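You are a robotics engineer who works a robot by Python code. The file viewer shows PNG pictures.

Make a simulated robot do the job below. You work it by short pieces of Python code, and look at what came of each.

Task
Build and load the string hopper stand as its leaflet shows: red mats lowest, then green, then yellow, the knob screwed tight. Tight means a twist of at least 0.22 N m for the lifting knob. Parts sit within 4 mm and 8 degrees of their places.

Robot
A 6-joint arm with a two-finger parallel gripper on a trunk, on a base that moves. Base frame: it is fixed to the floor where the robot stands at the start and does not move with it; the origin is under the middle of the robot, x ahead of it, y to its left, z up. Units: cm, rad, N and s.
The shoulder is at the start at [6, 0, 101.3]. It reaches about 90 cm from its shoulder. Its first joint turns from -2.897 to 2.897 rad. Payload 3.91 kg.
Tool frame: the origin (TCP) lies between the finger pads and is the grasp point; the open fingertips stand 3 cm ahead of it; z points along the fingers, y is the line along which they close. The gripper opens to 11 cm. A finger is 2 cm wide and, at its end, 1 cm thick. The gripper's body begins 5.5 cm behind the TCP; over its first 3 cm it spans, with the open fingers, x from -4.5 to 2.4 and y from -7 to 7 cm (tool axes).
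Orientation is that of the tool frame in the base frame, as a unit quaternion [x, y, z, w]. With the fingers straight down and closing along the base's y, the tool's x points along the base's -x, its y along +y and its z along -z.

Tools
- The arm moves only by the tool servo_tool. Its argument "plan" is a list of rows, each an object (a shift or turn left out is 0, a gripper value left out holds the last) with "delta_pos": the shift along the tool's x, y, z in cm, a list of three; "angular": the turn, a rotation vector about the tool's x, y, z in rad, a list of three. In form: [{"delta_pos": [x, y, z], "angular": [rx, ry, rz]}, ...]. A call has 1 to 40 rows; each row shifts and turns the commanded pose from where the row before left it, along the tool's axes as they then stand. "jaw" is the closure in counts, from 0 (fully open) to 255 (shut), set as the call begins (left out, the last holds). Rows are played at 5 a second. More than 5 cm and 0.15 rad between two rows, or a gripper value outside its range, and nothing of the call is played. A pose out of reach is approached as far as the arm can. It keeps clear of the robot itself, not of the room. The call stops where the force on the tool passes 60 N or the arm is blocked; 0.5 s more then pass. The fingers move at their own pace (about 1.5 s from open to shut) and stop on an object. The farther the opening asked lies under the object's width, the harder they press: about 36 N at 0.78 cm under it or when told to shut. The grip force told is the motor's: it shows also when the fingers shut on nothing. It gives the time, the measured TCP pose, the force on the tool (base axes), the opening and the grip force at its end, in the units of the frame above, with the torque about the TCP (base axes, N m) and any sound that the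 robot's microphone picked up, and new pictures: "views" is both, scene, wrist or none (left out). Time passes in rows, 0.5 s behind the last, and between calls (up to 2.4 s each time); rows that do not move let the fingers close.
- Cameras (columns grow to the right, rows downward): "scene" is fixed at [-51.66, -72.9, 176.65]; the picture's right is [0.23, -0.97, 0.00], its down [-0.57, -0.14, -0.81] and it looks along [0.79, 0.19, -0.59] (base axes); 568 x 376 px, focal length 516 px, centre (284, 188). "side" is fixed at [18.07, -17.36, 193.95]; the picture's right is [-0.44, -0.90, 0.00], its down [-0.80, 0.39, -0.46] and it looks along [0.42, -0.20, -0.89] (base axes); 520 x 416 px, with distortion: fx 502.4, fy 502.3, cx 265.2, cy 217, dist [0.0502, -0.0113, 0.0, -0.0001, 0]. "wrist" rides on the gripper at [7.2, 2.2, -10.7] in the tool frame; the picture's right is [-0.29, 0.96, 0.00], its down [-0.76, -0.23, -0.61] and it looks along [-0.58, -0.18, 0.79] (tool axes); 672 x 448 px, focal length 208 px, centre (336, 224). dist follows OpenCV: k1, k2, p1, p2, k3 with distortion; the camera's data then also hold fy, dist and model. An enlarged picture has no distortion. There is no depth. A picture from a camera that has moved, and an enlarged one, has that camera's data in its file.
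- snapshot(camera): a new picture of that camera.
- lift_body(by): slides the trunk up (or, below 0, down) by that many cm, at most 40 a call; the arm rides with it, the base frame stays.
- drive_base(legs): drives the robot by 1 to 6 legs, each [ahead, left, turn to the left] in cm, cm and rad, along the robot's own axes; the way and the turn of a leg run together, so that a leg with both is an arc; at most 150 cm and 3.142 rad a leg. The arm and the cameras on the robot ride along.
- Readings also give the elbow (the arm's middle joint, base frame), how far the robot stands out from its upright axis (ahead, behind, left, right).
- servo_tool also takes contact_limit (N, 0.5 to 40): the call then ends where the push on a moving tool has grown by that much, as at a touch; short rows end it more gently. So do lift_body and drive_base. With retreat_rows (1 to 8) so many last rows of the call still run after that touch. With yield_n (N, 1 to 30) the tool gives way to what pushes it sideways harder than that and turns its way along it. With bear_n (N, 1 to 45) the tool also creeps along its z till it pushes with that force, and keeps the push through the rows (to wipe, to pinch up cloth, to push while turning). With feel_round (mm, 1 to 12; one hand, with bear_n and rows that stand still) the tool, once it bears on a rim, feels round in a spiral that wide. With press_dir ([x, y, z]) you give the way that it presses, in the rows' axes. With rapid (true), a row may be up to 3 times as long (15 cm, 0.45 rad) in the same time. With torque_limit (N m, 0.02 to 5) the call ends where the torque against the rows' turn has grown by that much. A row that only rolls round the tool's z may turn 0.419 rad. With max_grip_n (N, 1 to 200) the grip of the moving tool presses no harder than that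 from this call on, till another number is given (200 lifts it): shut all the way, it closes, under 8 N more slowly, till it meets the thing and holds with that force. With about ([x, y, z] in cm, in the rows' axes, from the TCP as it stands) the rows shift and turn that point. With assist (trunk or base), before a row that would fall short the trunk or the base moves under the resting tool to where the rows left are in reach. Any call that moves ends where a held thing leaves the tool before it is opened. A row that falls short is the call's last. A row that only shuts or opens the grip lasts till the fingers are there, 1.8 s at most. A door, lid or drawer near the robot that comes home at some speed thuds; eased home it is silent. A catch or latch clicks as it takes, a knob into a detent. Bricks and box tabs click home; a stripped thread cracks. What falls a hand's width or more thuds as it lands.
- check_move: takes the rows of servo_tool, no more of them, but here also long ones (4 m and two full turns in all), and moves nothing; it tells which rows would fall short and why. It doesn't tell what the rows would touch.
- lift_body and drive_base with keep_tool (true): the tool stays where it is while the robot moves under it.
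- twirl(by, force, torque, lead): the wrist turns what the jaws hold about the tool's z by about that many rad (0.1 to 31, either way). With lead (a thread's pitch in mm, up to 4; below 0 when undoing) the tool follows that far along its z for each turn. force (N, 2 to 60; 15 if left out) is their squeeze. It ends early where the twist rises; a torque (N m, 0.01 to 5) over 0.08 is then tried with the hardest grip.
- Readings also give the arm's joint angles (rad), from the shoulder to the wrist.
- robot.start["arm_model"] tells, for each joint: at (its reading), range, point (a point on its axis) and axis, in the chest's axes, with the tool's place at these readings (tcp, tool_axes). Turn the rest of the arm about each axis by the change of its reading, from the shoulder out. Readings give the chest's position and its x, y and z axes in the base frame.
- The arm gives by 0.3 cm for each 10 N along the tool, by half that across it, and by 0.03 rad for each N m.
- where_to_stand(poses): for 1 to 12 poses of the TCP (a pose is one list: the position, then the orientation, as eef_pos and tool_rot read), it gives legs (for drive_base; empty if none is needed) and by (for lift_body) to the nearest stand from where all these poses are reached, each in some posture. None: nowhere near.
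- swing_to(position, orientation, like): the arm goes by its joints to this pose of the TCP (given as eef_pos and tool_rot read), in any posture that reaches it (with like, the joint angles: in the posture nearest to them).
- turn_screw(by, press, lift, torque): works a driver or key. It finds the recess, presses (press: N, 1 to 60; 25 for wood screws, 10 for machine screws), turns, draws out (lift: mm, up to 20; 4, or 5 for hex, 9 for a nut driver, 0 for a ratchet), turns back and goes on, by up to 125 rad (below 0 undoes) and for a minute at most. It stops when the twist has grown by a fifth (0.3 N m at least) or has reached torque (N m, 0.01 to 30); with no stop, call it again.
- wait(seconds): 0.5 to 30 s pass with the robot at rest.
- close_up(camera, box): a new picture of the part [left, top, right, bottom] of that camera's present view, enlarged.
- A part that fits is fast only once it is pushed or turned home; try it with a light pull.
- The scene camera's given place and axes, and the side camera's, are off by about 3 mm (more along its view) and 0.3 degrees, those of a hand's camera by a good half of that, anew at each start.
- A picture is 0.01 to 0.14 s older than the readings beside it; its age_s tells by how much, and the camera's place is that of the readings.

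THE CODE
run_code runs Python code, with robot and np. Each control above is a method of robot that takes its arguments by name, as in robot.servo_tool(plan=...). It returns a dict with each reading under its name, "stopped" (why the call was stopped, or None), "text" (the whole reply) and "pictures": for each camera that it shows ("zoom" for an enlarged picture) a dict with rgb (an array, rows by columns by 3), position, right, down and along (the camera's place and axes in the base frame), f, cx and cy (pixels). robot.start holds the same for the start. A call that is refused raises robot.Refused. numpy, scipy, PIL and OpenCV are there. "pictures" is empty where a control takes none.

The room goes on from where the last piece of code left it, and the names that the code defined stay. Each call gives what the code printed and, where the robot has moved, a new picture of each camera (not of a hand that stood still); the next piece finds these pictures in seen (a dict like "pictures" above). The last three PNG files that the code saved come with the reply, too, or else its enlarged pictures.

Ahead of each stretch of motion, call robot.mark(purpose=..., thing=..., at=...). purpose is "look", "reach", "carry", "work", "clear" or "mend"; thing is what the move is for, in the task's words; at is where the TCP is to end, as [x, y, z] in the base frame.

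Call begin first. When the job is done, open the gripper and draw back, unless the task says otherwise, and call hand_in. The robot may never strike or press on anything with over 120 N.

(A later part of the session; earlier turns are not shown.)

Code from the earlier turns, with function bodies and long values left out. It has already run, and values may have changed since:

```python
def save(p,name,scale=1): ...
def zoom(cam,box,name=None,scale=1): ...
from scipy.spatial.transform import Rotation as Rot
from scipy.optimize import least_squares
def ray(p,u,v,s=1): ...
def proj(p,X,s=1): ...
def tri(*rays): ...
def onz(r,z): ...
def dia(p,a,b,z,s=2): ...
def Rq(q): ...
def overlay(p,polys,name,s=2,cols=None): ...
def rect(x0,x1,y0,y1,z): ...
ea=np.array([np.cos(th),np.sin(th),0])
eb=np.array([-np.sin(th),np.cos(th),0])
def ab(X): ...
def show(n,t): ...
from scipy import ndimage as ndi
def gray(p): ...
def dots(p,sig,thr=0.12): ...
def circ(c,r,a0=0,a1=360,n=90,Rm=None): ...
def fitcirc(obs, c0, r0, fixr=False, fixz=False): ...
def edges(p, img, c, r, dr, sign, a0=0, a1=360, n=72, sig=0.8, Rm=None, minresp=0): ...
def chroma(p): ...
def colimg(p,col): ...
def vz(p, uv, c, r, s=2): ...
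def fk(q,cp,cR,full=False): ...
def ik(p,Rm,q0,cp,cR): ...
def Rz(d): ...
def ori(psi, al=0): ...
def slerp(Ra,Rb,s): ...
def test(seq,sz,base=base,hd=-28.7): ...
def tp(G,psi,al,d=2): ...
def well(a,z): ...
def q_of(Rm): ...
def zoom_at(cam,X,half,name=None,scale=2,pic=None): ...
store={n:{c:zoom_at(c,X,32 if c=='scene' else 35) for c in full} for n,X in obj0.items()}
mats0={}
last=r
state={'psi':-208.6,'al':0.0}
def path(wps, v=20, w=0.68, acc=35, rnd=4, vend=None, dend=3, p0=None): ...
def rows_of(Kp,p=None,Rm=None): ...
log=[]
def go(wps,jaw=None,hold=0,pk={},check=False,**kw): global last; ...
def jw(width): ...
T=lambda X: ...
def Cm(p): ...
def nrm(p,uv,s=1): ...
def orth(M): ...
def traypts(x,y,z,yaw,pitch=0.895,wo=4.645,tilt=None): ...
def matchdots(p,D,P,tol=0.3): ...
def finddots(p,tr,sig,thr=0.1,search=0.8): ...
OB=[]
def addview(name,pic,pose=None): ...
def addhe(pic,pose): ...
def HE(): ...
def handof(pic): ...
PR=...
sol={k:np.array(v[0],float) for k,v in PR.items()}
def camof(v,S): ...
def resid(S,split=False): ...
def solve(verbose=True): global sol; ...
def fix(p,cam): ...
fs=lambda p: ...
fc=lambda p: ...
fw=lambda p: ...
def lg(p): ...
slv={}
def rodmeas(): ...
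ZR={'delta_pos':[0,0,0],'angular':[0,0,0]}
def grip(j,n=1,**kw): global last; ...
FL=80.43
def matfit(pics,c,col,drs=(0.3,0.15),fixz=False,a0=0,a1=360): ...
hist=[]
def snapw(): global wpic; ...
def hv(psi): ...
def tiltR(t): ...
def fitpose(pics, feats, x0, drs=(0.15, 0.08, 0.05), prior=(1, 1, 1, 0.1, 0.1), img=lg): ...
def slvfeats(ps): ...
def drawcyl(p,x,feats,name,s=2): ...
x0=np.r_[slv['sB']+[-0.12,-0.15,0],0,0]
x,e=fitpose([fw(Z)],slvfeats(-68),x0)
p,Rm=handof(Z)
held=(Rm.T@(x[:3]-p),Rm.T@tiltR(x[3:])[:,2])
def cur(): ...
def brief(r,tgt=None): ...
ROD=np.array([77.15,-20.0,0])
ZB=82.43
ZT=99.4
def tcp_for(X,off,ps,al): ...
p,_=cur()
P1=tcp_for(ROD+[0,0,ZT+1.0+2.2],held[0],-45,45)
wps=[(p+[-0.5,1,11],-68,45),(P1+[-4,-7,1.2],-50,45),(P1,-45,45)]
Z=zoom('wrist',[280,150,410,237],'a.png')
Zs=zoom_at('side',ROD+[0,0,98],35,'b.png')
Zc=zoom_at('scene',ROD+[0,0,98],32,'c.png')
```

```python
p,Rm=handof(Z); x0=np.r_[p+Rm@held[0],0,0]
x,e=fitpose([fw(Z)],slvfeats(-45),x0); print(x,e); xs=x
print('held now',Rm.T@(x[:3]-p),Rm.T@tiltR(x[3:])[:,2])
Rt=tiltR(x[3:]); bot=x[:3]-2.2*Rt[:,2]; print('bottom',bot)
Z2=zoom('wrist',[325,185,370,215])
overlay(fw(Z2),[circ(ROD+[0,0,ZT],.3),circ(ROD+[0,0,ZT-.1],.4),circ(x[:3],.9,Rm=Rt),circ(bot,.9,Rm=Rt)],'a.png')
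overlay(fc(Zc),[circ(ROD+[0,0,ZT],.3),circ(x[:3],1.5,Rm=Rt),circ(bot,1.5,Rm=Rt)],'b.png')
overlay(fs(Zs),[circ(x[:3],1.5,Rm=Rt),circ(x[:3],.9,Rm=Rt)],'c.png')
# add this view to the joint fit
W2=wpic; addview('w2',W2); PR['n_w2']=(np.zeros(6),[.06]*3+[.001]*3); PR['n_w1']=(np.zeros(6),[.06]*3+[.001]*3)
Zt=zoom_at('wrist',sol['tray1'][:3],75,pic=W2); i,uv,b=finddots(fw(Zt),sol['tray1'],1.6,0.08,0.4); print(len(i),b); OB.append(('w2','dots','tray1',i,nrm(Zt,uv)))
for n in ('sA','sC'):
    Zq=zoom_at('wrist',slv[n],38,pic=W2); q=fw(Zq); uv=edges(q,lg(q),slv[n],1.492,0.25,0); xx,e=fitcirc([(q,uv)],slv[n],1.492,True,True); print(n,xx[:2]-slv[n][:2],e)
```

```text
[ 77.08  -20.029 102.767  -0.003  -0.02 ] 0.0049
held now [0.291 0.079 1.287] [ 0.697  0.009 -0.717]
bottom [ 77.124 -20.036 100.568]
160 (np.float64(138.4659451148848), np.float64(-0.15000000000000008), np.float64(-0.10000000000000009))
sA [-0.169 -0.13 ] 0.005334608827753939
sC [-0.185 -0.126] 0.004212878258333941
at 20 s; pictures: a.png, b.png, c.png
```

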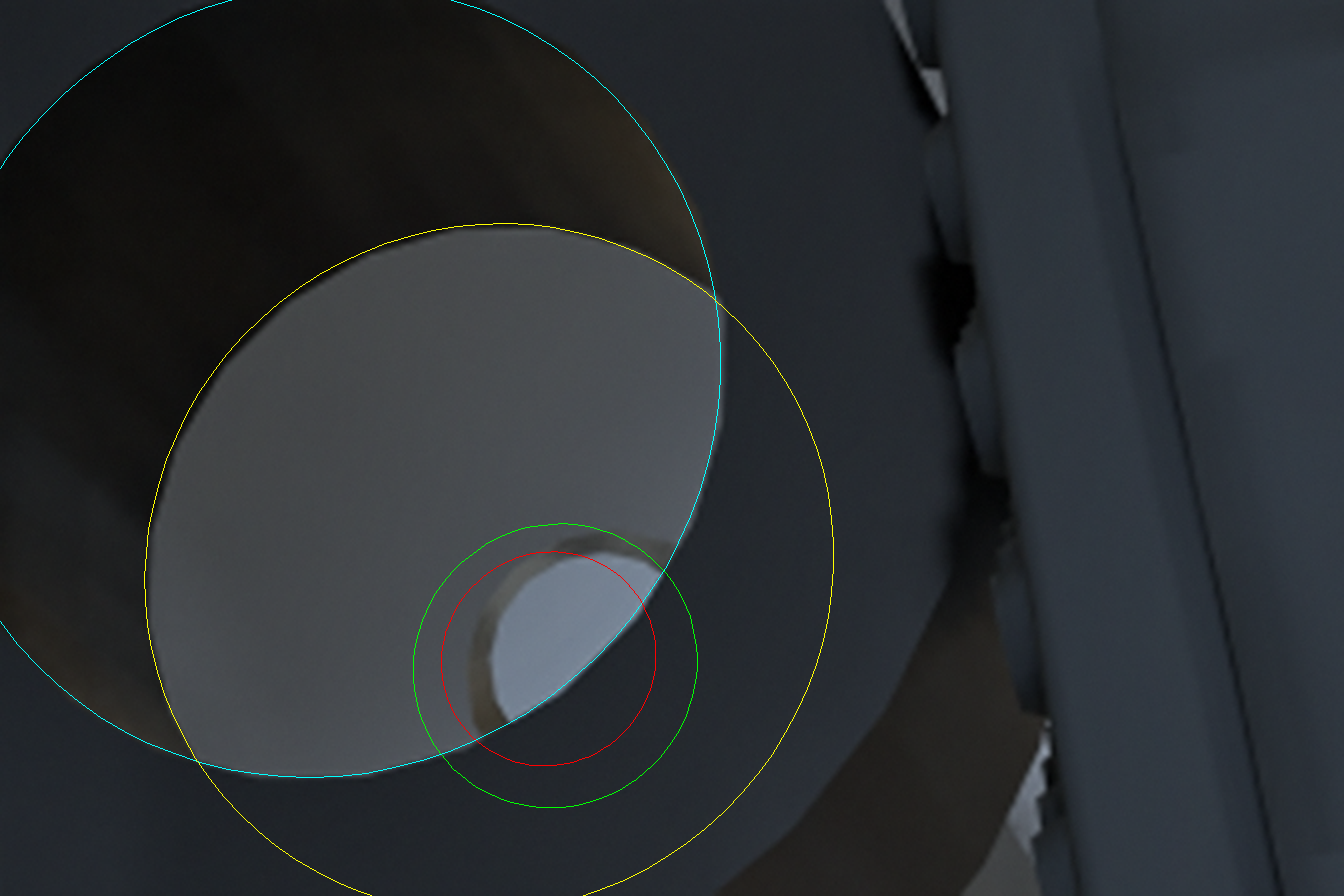

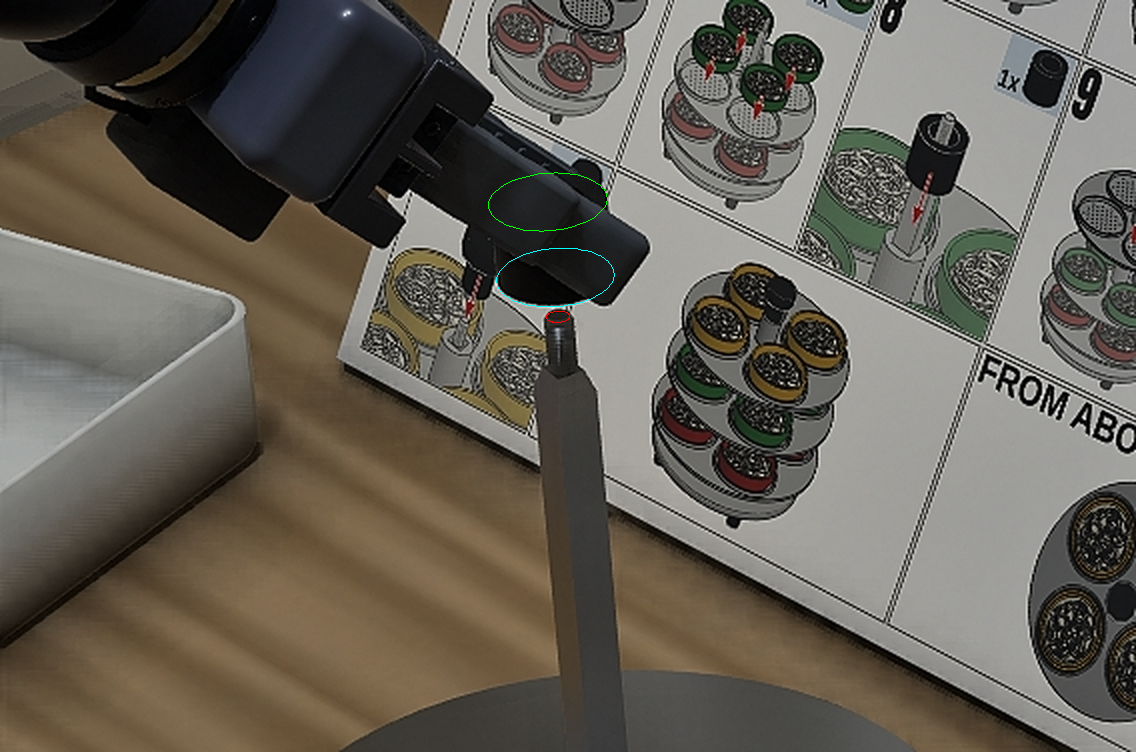

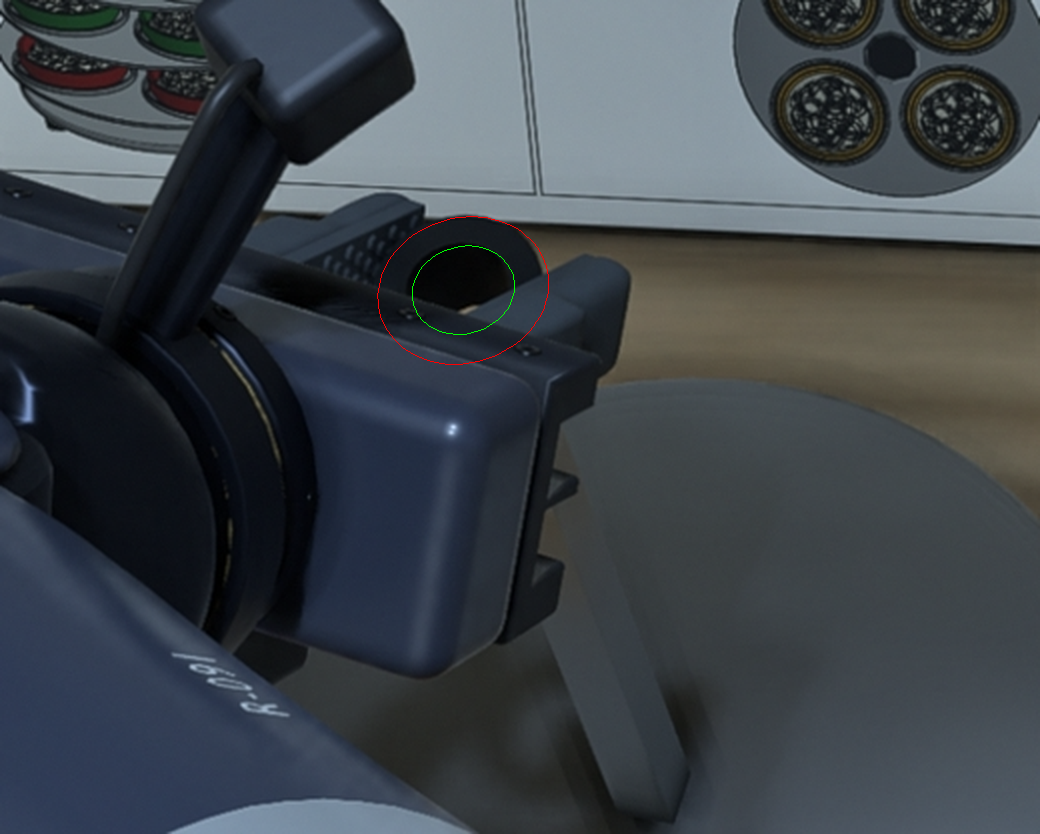

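```python
p,_=cur(); XY=p[:2]+[-0.07,-0.08]
robot.mark(purpose='carry',thing='first spacer sleeve',at=[*XY,85.6])
go([(np.r_[XY,p[2]-0.8],-45,45),(np.r_[XY,98.8],-45,45)],pk=dict(v=2.5,rnd=0.3),contact_limit=4)
Z=zoom('wrist',[280,150,410,237],'a.png'); Zc=zoom_at('scene',ROD+[0,0,96],32,'c.png')
```

```text
t 22.8 pos [ 76.3  -19.2   98.79] (read-pic [-0.13  0.    0.11]) F [0.9 2.5 0.2] T [ 0.01 -0.04  0.02] w 2.94 g 4.5 dp [-0.01  0.01 -0.01] dR [ 0.03 -0.28 -0.13]
at 23 s; pictures: scene, wrist, side, a.png, c.png
```

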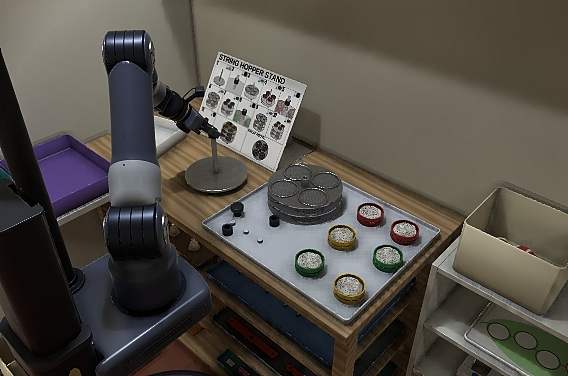

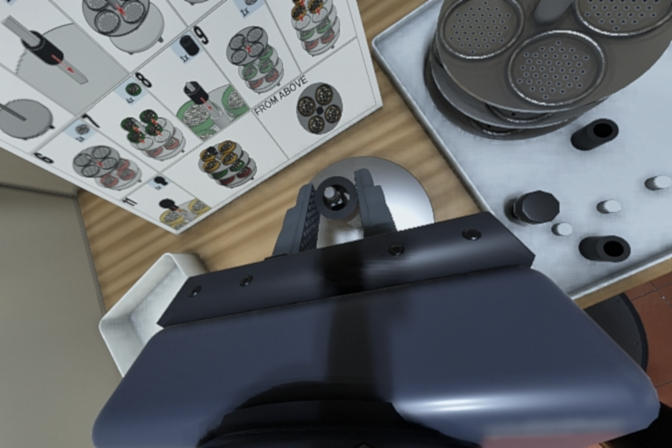

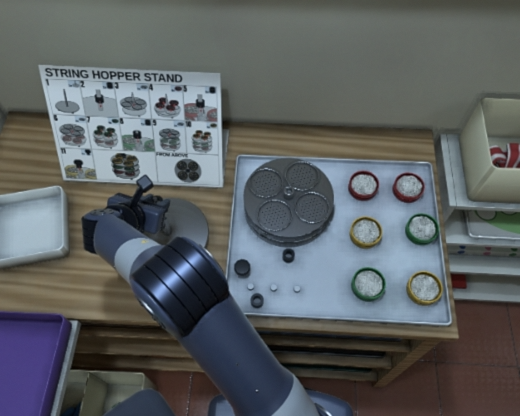

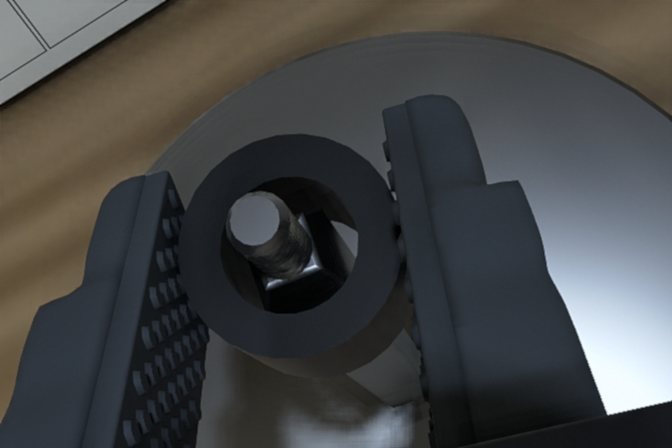

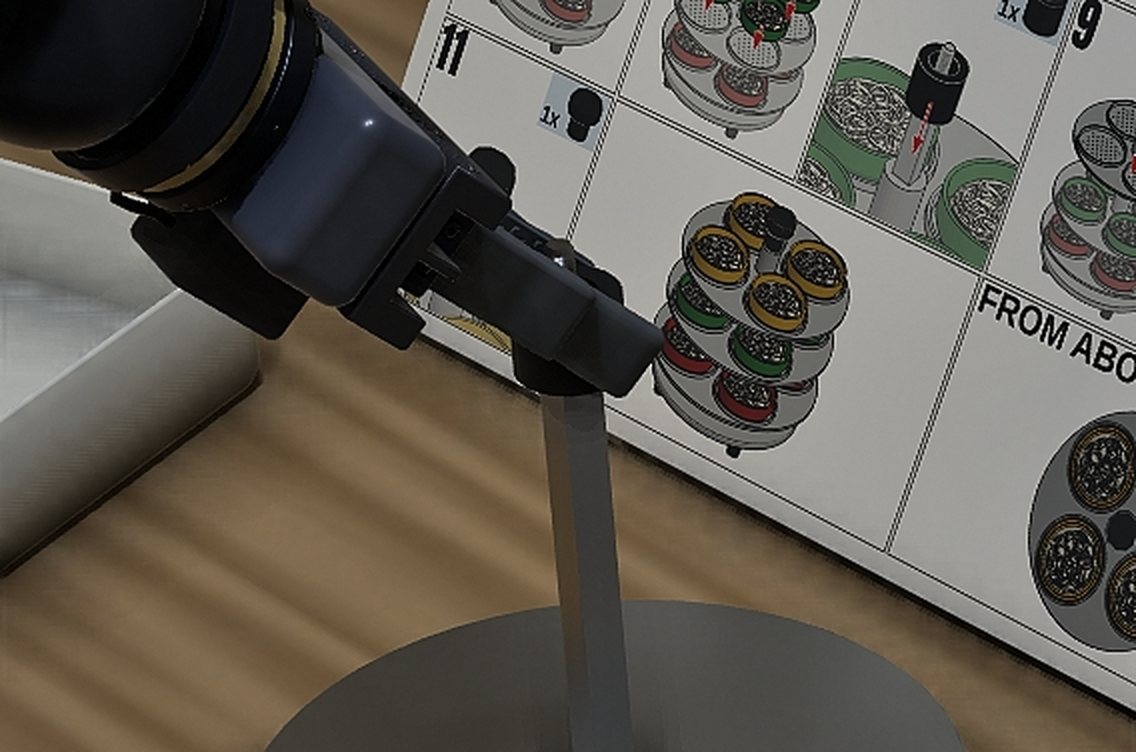

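```python
XY=np.array([76.34,-19.13])
go([(np.r_[XY,97.5],-45,45),(np.r_[XY,85.6],-45,45)],pk=dict(v=7,rnd=0.5,vend=2.5,dend=0.8))
Z=zoom('wrist',[280,150,410,237],'a.png'); Zc=zoom_at('scene',ROD+[0,0,90],38,'c.png',2)
```

```text
t 25.5 pos [ 76.26 -19.14  85.62] (read-pic [ 0.01 -0.06  0.03]) F [-0.3  0.   0. ] T [ 0.   -0.01 -0.02] w 2.95 g 4.6 dp [-0.08 -0.01  0.02] dR [-0.04  0.33  0.4 ]
at 26 s; pictures: scene, wrist, side, a.png, c.png
```

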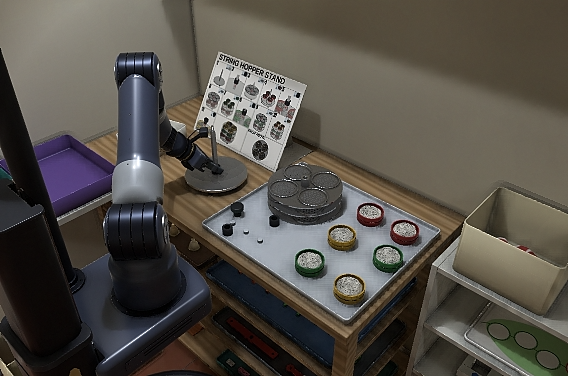

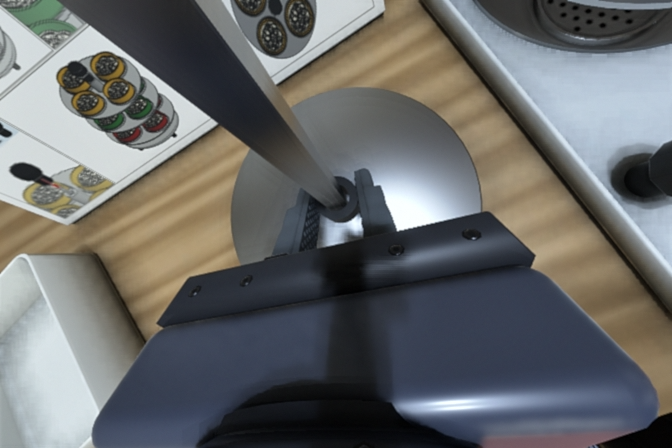

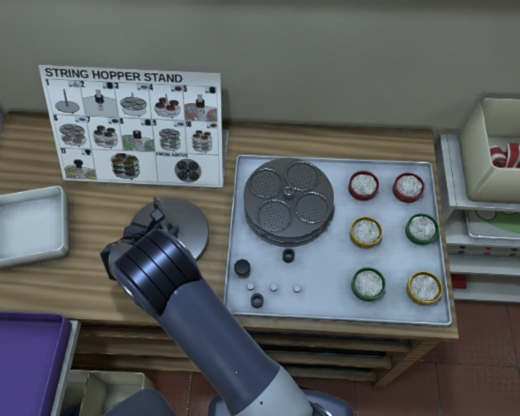

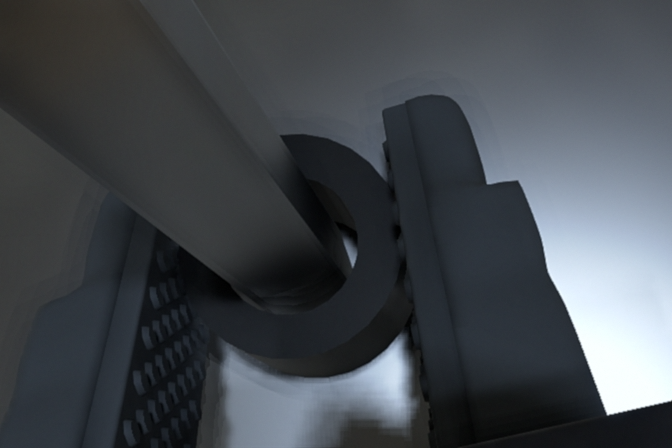

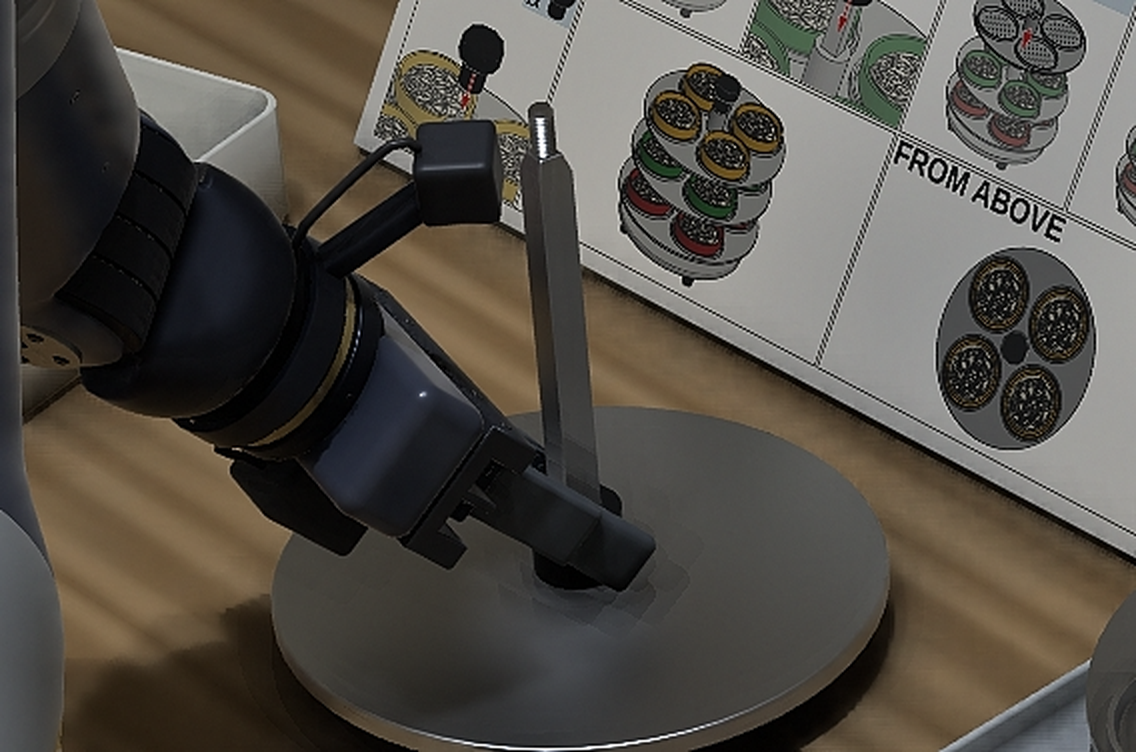

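```python
def rodcorner(x,k): a=np.radians(x[2]+45+90*k); return x[:2]+x[3]/np.sqrt(2)*np.array([np.cos(a),np.sin(a)])
def rodedges(p,x,z0,z1,dr,n=25):
    I=ndi.gaussian_filter(lg(p),0.8); o=np.array(p['position']); out=[]
    d=[np.linalg.norm(rodcorner(x,k)-o[:2]) for k in range(4)]; far=int(np.argmax(d))
    for k in range(4):
        if k==far: continue
        c=rodcorner(x,k); v=(c-o[:2])/d[k]; nn=np.array([-v[1],v[0]]); ss=np.linspace(-dr,dr,61); G=0
        for z in np.linspace(z0,z1,n):
            uv=proj(p,np.c_[c+ss[:,None]*nn,np.full(61,z)])
            if uv.min()<0 or uv[:,0].max()>I.shape[1]-1 or uv[:,1].max()>I.shape[0]-1: continue
            g=np.abs(np.gradient(ndi.map_coordinates(I,[uv[:,1],uv[:,0]],order=1))); G=G+g/(g.max()+1e-3)
        j=int(np.argmax(ndi.gaussian_filter1d(G,1.5))); out.append((k,o[:2],c+ss[j]*nn,round(ss[j],3)))
    return out
Zr=zoom('wrist',[100,0,400,200]); Wr=wpic
x=np.array([77.15,-20.0,-37.7,1.2])
pcs=[(fw(Zr),86.5,90,0.2),(fc(store['rod']['scene']),86,96,0.2),(fs(store['rod']['side']),88,96,0.15)]
for it in range(2):
    E=[rodedges(p,x,z0,z1,dr) for p,z0,z1,dr in pcs]; print([[e[3] for e in Ei] for Ei in E])
    def f(y):
        out=[]
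        for j,Ei in enumerate(E):
            for k,o,q,_ in Ei:
                v=(q-o)/np.linalg.norm(q-o); c=rodcorner(y,k)+(y[4:6] if j==0 else 0)-o; out.append((v[0]*c[1]-v[1]*c[0])/(0.004 if j==0 else 0.012))
        return np.r_[out,y[4:6]/0.08,(y[:2]-ROD[:2])/0.1]
    s=least_squares(f,np.r_[x,0,0]); x=s.x[:4]; print(s.x,s.fun.round(1),np.sqrt(np.diag(np.linalg.inv(s.jac.T@s.jac))))
ln_=lambda x,off=0:[np.array([[*(rodcorner(x,k)+off),z] for z in (84.7,92)]) for k in range(4)]
overlay(fw(Zr),ln_(x,s.x[4:6]),'a.png'); overlay(pcs[1][0],ln_(x),'b.png'); overlay(pcs[2][0],ln_(x),'c.png')
```

```text
[[np.float64(0.067), np.float64(0.04), np.float64(0.053)], [np.float64(-0.02), np.float64(-0.04), np.float64(0.0)], [np.float64(0.045), np.float64(0.085), np.float64(0.015)]]
[ 77.285 -19.959 -37.166   1.207  -0.151   0.023] [-0.5  1.  -0.6  1.   1.7 -1.6  0.3 -3.9  2.6 -1.9  0.3  1.4  0.4] [0.021 0.006 0.253 0.008 0.034 0.012]
[[np.float64(0.007), np.float64(-0.033), np.float64(-0.033)], [np.float64(-0.007), np.float64(-0.02), np.float64(0.02)], [np.float64(0.0), np.float64(0.05), np.float64(-0.02)]]
[ 77.294 -19.953 -37.074   1.205  -0.132   0.012] [-0.4  0.9 -0.5  0.7  1.7 -1.4  0.4 -3.7  2.3 -1.7  0.1  1.4  0.5] [0.021 0.006 0.254 0.008 0.034 0.012]
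at 26 s; pictures: a.png, b.png, c.png
```

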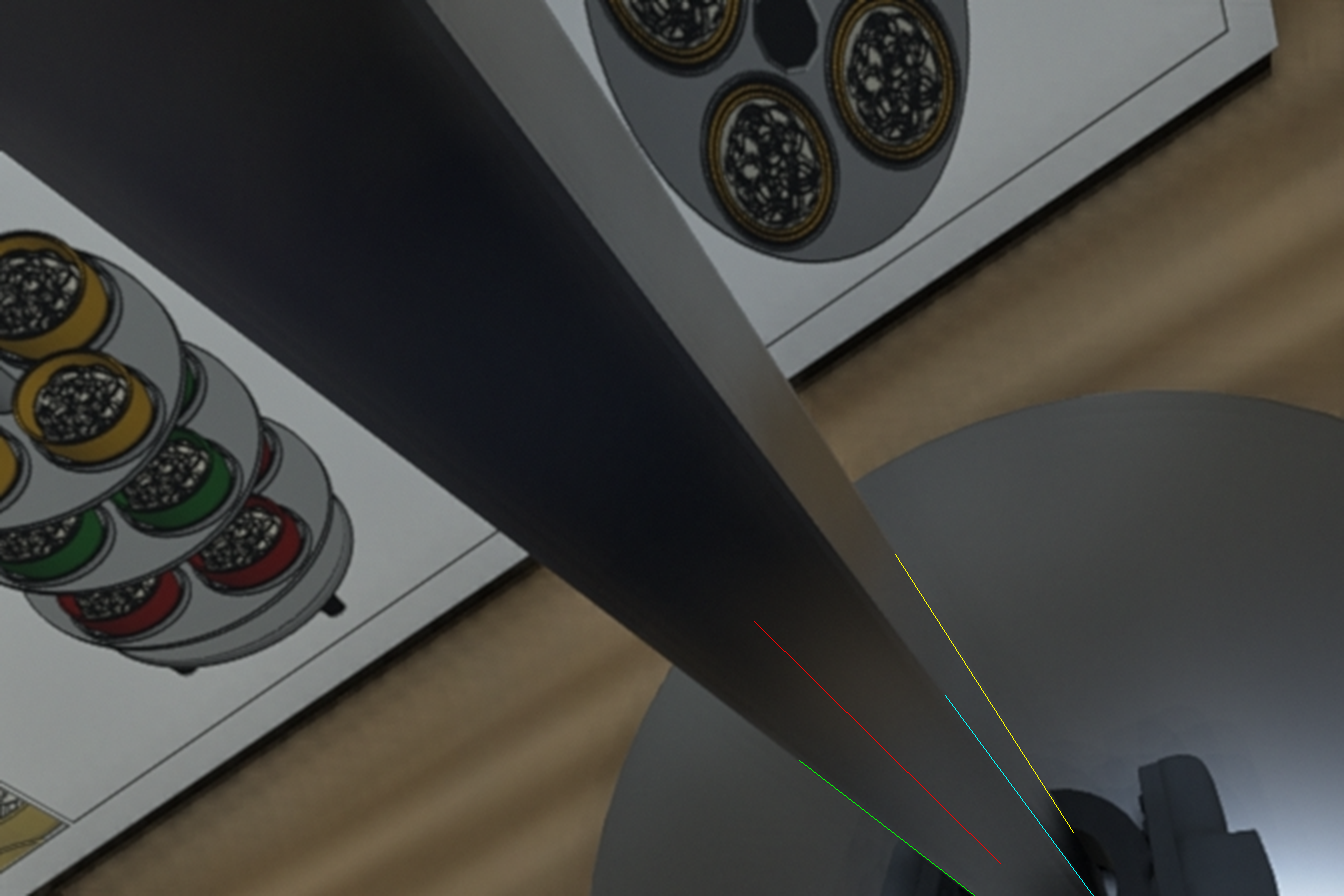

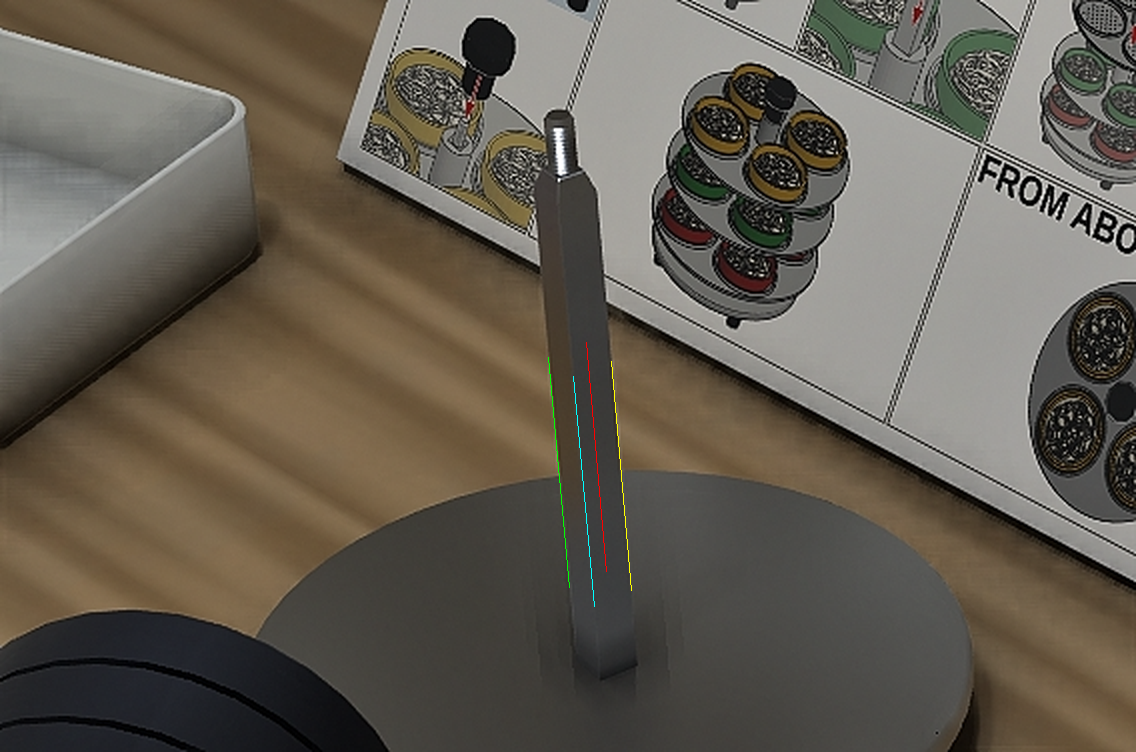

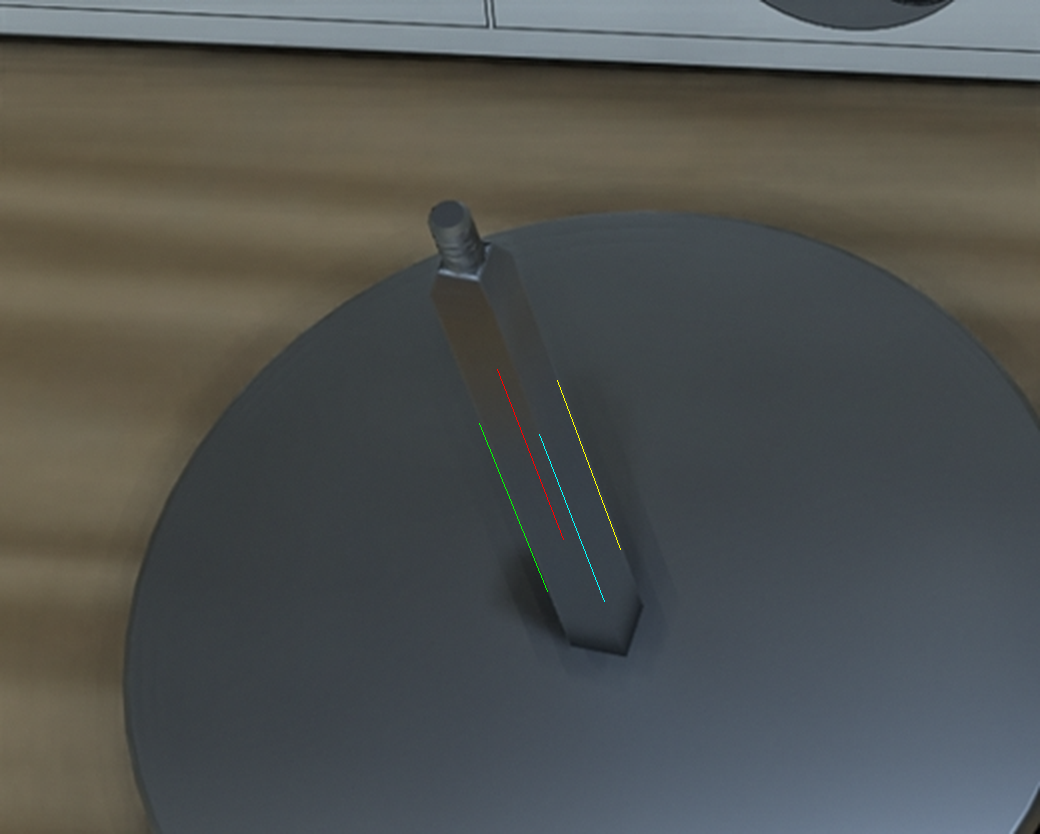

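```python
RYAW=-37.2; ROD=np.array([77.19,-19.98,0])
def boxpts(x0,x1,y0,y1,z0,z1,st=0.7):
    g=[np.linspace(a,b,max(2,int(np.ceil((b-a)/st))+1)) for a,b in((x0,x1),(y0,y1),(z0,z1))]; X=np.stack(np.meshgrid(*g,indexing='ij'),-1).reshape(-1,3)
    m=(np.isclose(X,[x0,y0,z0])|np.isclose(X,[x1,y1,z1])).any(1); return X[m]
def sph(c,r,n=200):
    i=np.arange(n)+.5; ph=np.arccos(1-2*i/n); t=np.pi*(1+5**.5)*i; return np.array(c)+r*np.c_[np.cos(t)*np.sin(ph),np.sin(t)*np.sin(ph),np.cos(ph)]
BODY=np.vstack([boxpts(-2.6,2.6,-7,7,-11,-5.5),boxpts(-4.5,-2.4,-3.5,3.5,-13.5,-7.5)]+[circ([0,0,z],4.2,n=36) for z in np.arange(-17,-10.9,.75)]+[sph([0,0,-20.5],7,500)])
CAM=np.vstack([sph([7.8,2.4,-11.5],2.1),sph([5,1.5,-12.5],1.2,50)])
def handpts(w):
    F=np.vstack([boxpts(-1,1,w/2,w/2+1,0.9,3,.5),boxpts(-1.15,1.15,w/2,w/2+1.8,-5.5,0.9,.5)]); return {'fing':np.vstack([F,F*[1,-1,1]]),'body':BODY,'cam':CAM}
OBS={'rod':(ROD[:2],0.85,82,ZT),'base':(ROD[:2],9.9,80,ZB),'stack':(sol['tray1'][:2],11.1,80,87.15),'hub':(sol['tray1'][:2],1.27,80,89.45),'knob':(np.array([60.4,-32.43]),1.9,80,83.85),
     'sA':(slv['sA'][:2],1.5,80,82.63),'sC':(slv['sC'][:2],1.5,80,82.63),'slv1':(ROD[:2],1.5,82,84.63)}
for n in mats0: OBS[n]=(sol[n][:2],3.8,80,83.62)
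for k,a in enumerate([(55.95,-32.4),(53.27,-37.2),(50.55,-42.0)]): OBS['peg%d'%k]=(np.array(a),.8,80,81.4)
def sd(X,ob):
    c,r,z0,z1=ob; a=np.linalg.norm(X[:,:2]-c,axis=1)-r; b=np.maximum(X[:,2]-z1,z0-X[:,2]); return np.where((a>0)&(b>0),np.hypot(a,b),np.maximum(a,b))
def sdleaf(X):
    a=X@ea-0.35; b=X@eb; z=X[:,2]; n=np.array([-26,14.6])/29.82; d=(a-91.6)*n[0]+(z-80.5)*n[1]; o=np.maximum(np.maximum(7-b,b-49.5),z-107)
    return np.where((d>0)&(o>0),np.hypot(d,o),np.maximum(d,o))
def clear(wps,w,pk={},heldpts=None,skip=(),lim=2.0,start=None):
    if start is not None: sv=dict(state); state['psi'],state['al']=start[1],start[2]; Kp=path(wps,p0=np.array(start[0],float),**pk); K0=np.r_[start[0],start[1],start[2]]; state.update(sv)
    else: Kp=path(wps,**pk); K0=np.r_[cur()[0],state['psi'],state['al']]
    Kp=np.vstack([K0,Kp]); Kd=np.stack([np.interp(np.linspace(0,len(Kp)-1,4*len(Kp)),np.arange(len(Kp)),Kp[:,j]) for j in range(5)],1)
    H=handpts(w); res={}
    if heldpts is not None: H['held']=heldpts
    for i,k in enumerate(Kd):
        Rm=ori(k[3],k[4])
        for hn,P in H.items():
            X=k[:3]+P@Rm.T
            for on,dv in [(on,sd(X,ob).min()) for on,ob in OBS.items() if on not in skip]+[('leaflet',sdleaf(X).min()),('floor',X[:,2].min()-FL)]:
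                if dv<res.get((hn,on),(lim,))[0]: res[(hn,on)]=(round(float(dv),2),round(i/(len(Kd)-1),2))
    print('rows',len(Kp)-1,'near:',res); return res
p,_=cur(); T1=sol['tray1']; psT=-45-((RYAW-T1[3])%90); print(psT)
def hubtcp(c,ztop,ps): return tp(np.r_[c[:2],ztop+0.55+1.41]+0.3*hv(ps),ps,45)
PT=hubtcp(T1,T1[2],psT); zT=ori(psT,45)[:,2]
wps=[(p-6.5*ori(-45,45)[:,2],-45,45),([66,-27,97],-72,45),(PT+[0,0,3.5]-1.5*hv(psT),psT,45)]
pk=dict(v=18,rnd=6)
clear(wps,4.6,pk); go(wps,check=True,pk=pk); clear([(PT,psT,45)],4.6,start=wps[-1])
```

```text
-110.93789030261755
rows 14 near: {('fing', 'rod'): (0.92, 0.25), ('fing', 'base'): (0.37, 0.0), ('fing', 'slv1'): (0.73, 0.0), ('cam', 'rod'): (1.68, 0.0), ('fing', 'hub'): (1.89, 1.0)}
14 every row is in reach
rows 4 near: {('fing', 'hub'): (1.03, 0.53), ('fing', 'stack'): (0.15, 1.0)}
at 26 s; pictures: scene, wrist, side
```

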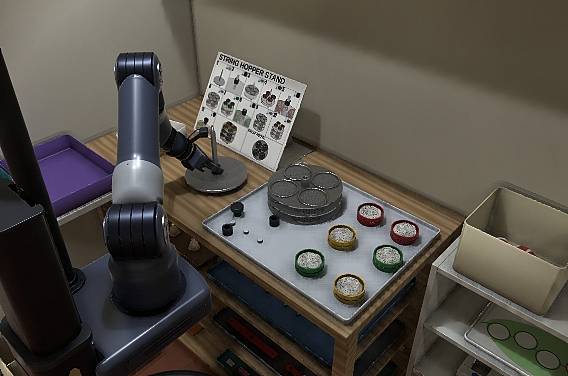

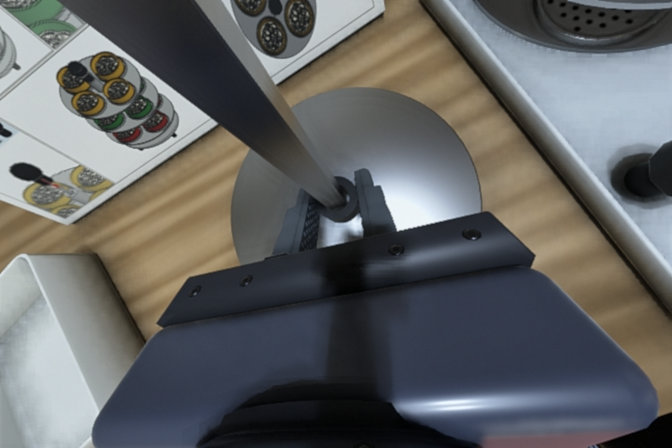

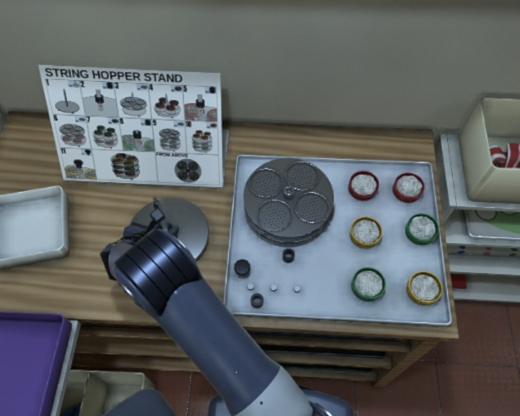

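```python
def go(wps,jaw=None,hold=0,pre=0,pk={},check=False,**kw):
    global last
    Kp=path(wps,**pk); rows=[ZR]*pre+rows_of(Kp)+[ZR]*hold
    if check: print(len(rows),robot.check_move(plan=rows)['text']); return
    assert len(rows)<=40,len(rows)
    if jaw is not None: kw['jaw']=int(jaw)
    r=robot.servo_tool(plan=rows,**kw); last=r; log.append((Kp[-1],r)); state['psi'],state['al']=Kp[-1][3],Kp[-1][4]; brief(r,Kp[-1]); return r
def hubtcp(c,ztop,ps): return tp(np.r_[c[:2],ztop+0.6+1.41]+0.3*hv(ps),ps,45)
p,_=cur(); PB=p-8.5*ori(-45,45)[:,2]; PT=hubtcp(T1,T1[2],psT)
wps=[([65.5,-27,97],-72,45),(PT+[0,0,4]-2*hv(psT),psT,45),(PT,psT,45)]; pk=dict(v=18,rnd=[6,3],vend=3,dend=1.2)
res=clear(wps,4.6,pk,start=(PB,-45,45))
assert res.get(('fing','rod'),(9,))[0]>1.5
robot.mark(purpose='clear',thing='first spacer sleeve',at=PB.tolist())
go([(PB,-45,45)],jaw=jw(4.6),pre=2,pk=dict(v=14))
robot.mark(purpose='reach',thing='first tray',at=PT.tolist())
go(wps,pk=pk)
Z=zoom('wrist',[280,150,410,237],'a.png',2); Zt=zoom('wrist',[180,40,500,253],'b.png',2); Zc=zoom_at('scene',T1[:3],38,'c.png',2)
```

```text
rows 15 near: {('fing', 'hub'): (1.03, 0.84), ('fing', 'stack'): (0.2, 1.0)}
t 27.6 pos [ 71.98 -14.86  91.62] (read-pic [-0.02  0.06  0.01]) F [-0.3 -0.2 -0.1] T [ 0.02 -0.01  0.02] w 4.65 g 0.1 dp [-0.03  0.03 -0.02] dR [ 0.02 -0.07 -0.11] 
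t 31.2 pos [ 71.81 -49.29  89.94] (read-pic [-0.03  0.01 -0.04]) F [-0.7  0.5  0.3] T [-0.02 -0.05 -0.01] w 4.65 g 0.0 dp [ 0.15 -0.09 -0.24] dR [-0.14 -0.05 -0.07]
at 31 s; pictures: scene, wrist, side, a.png, b.png, c.png
```

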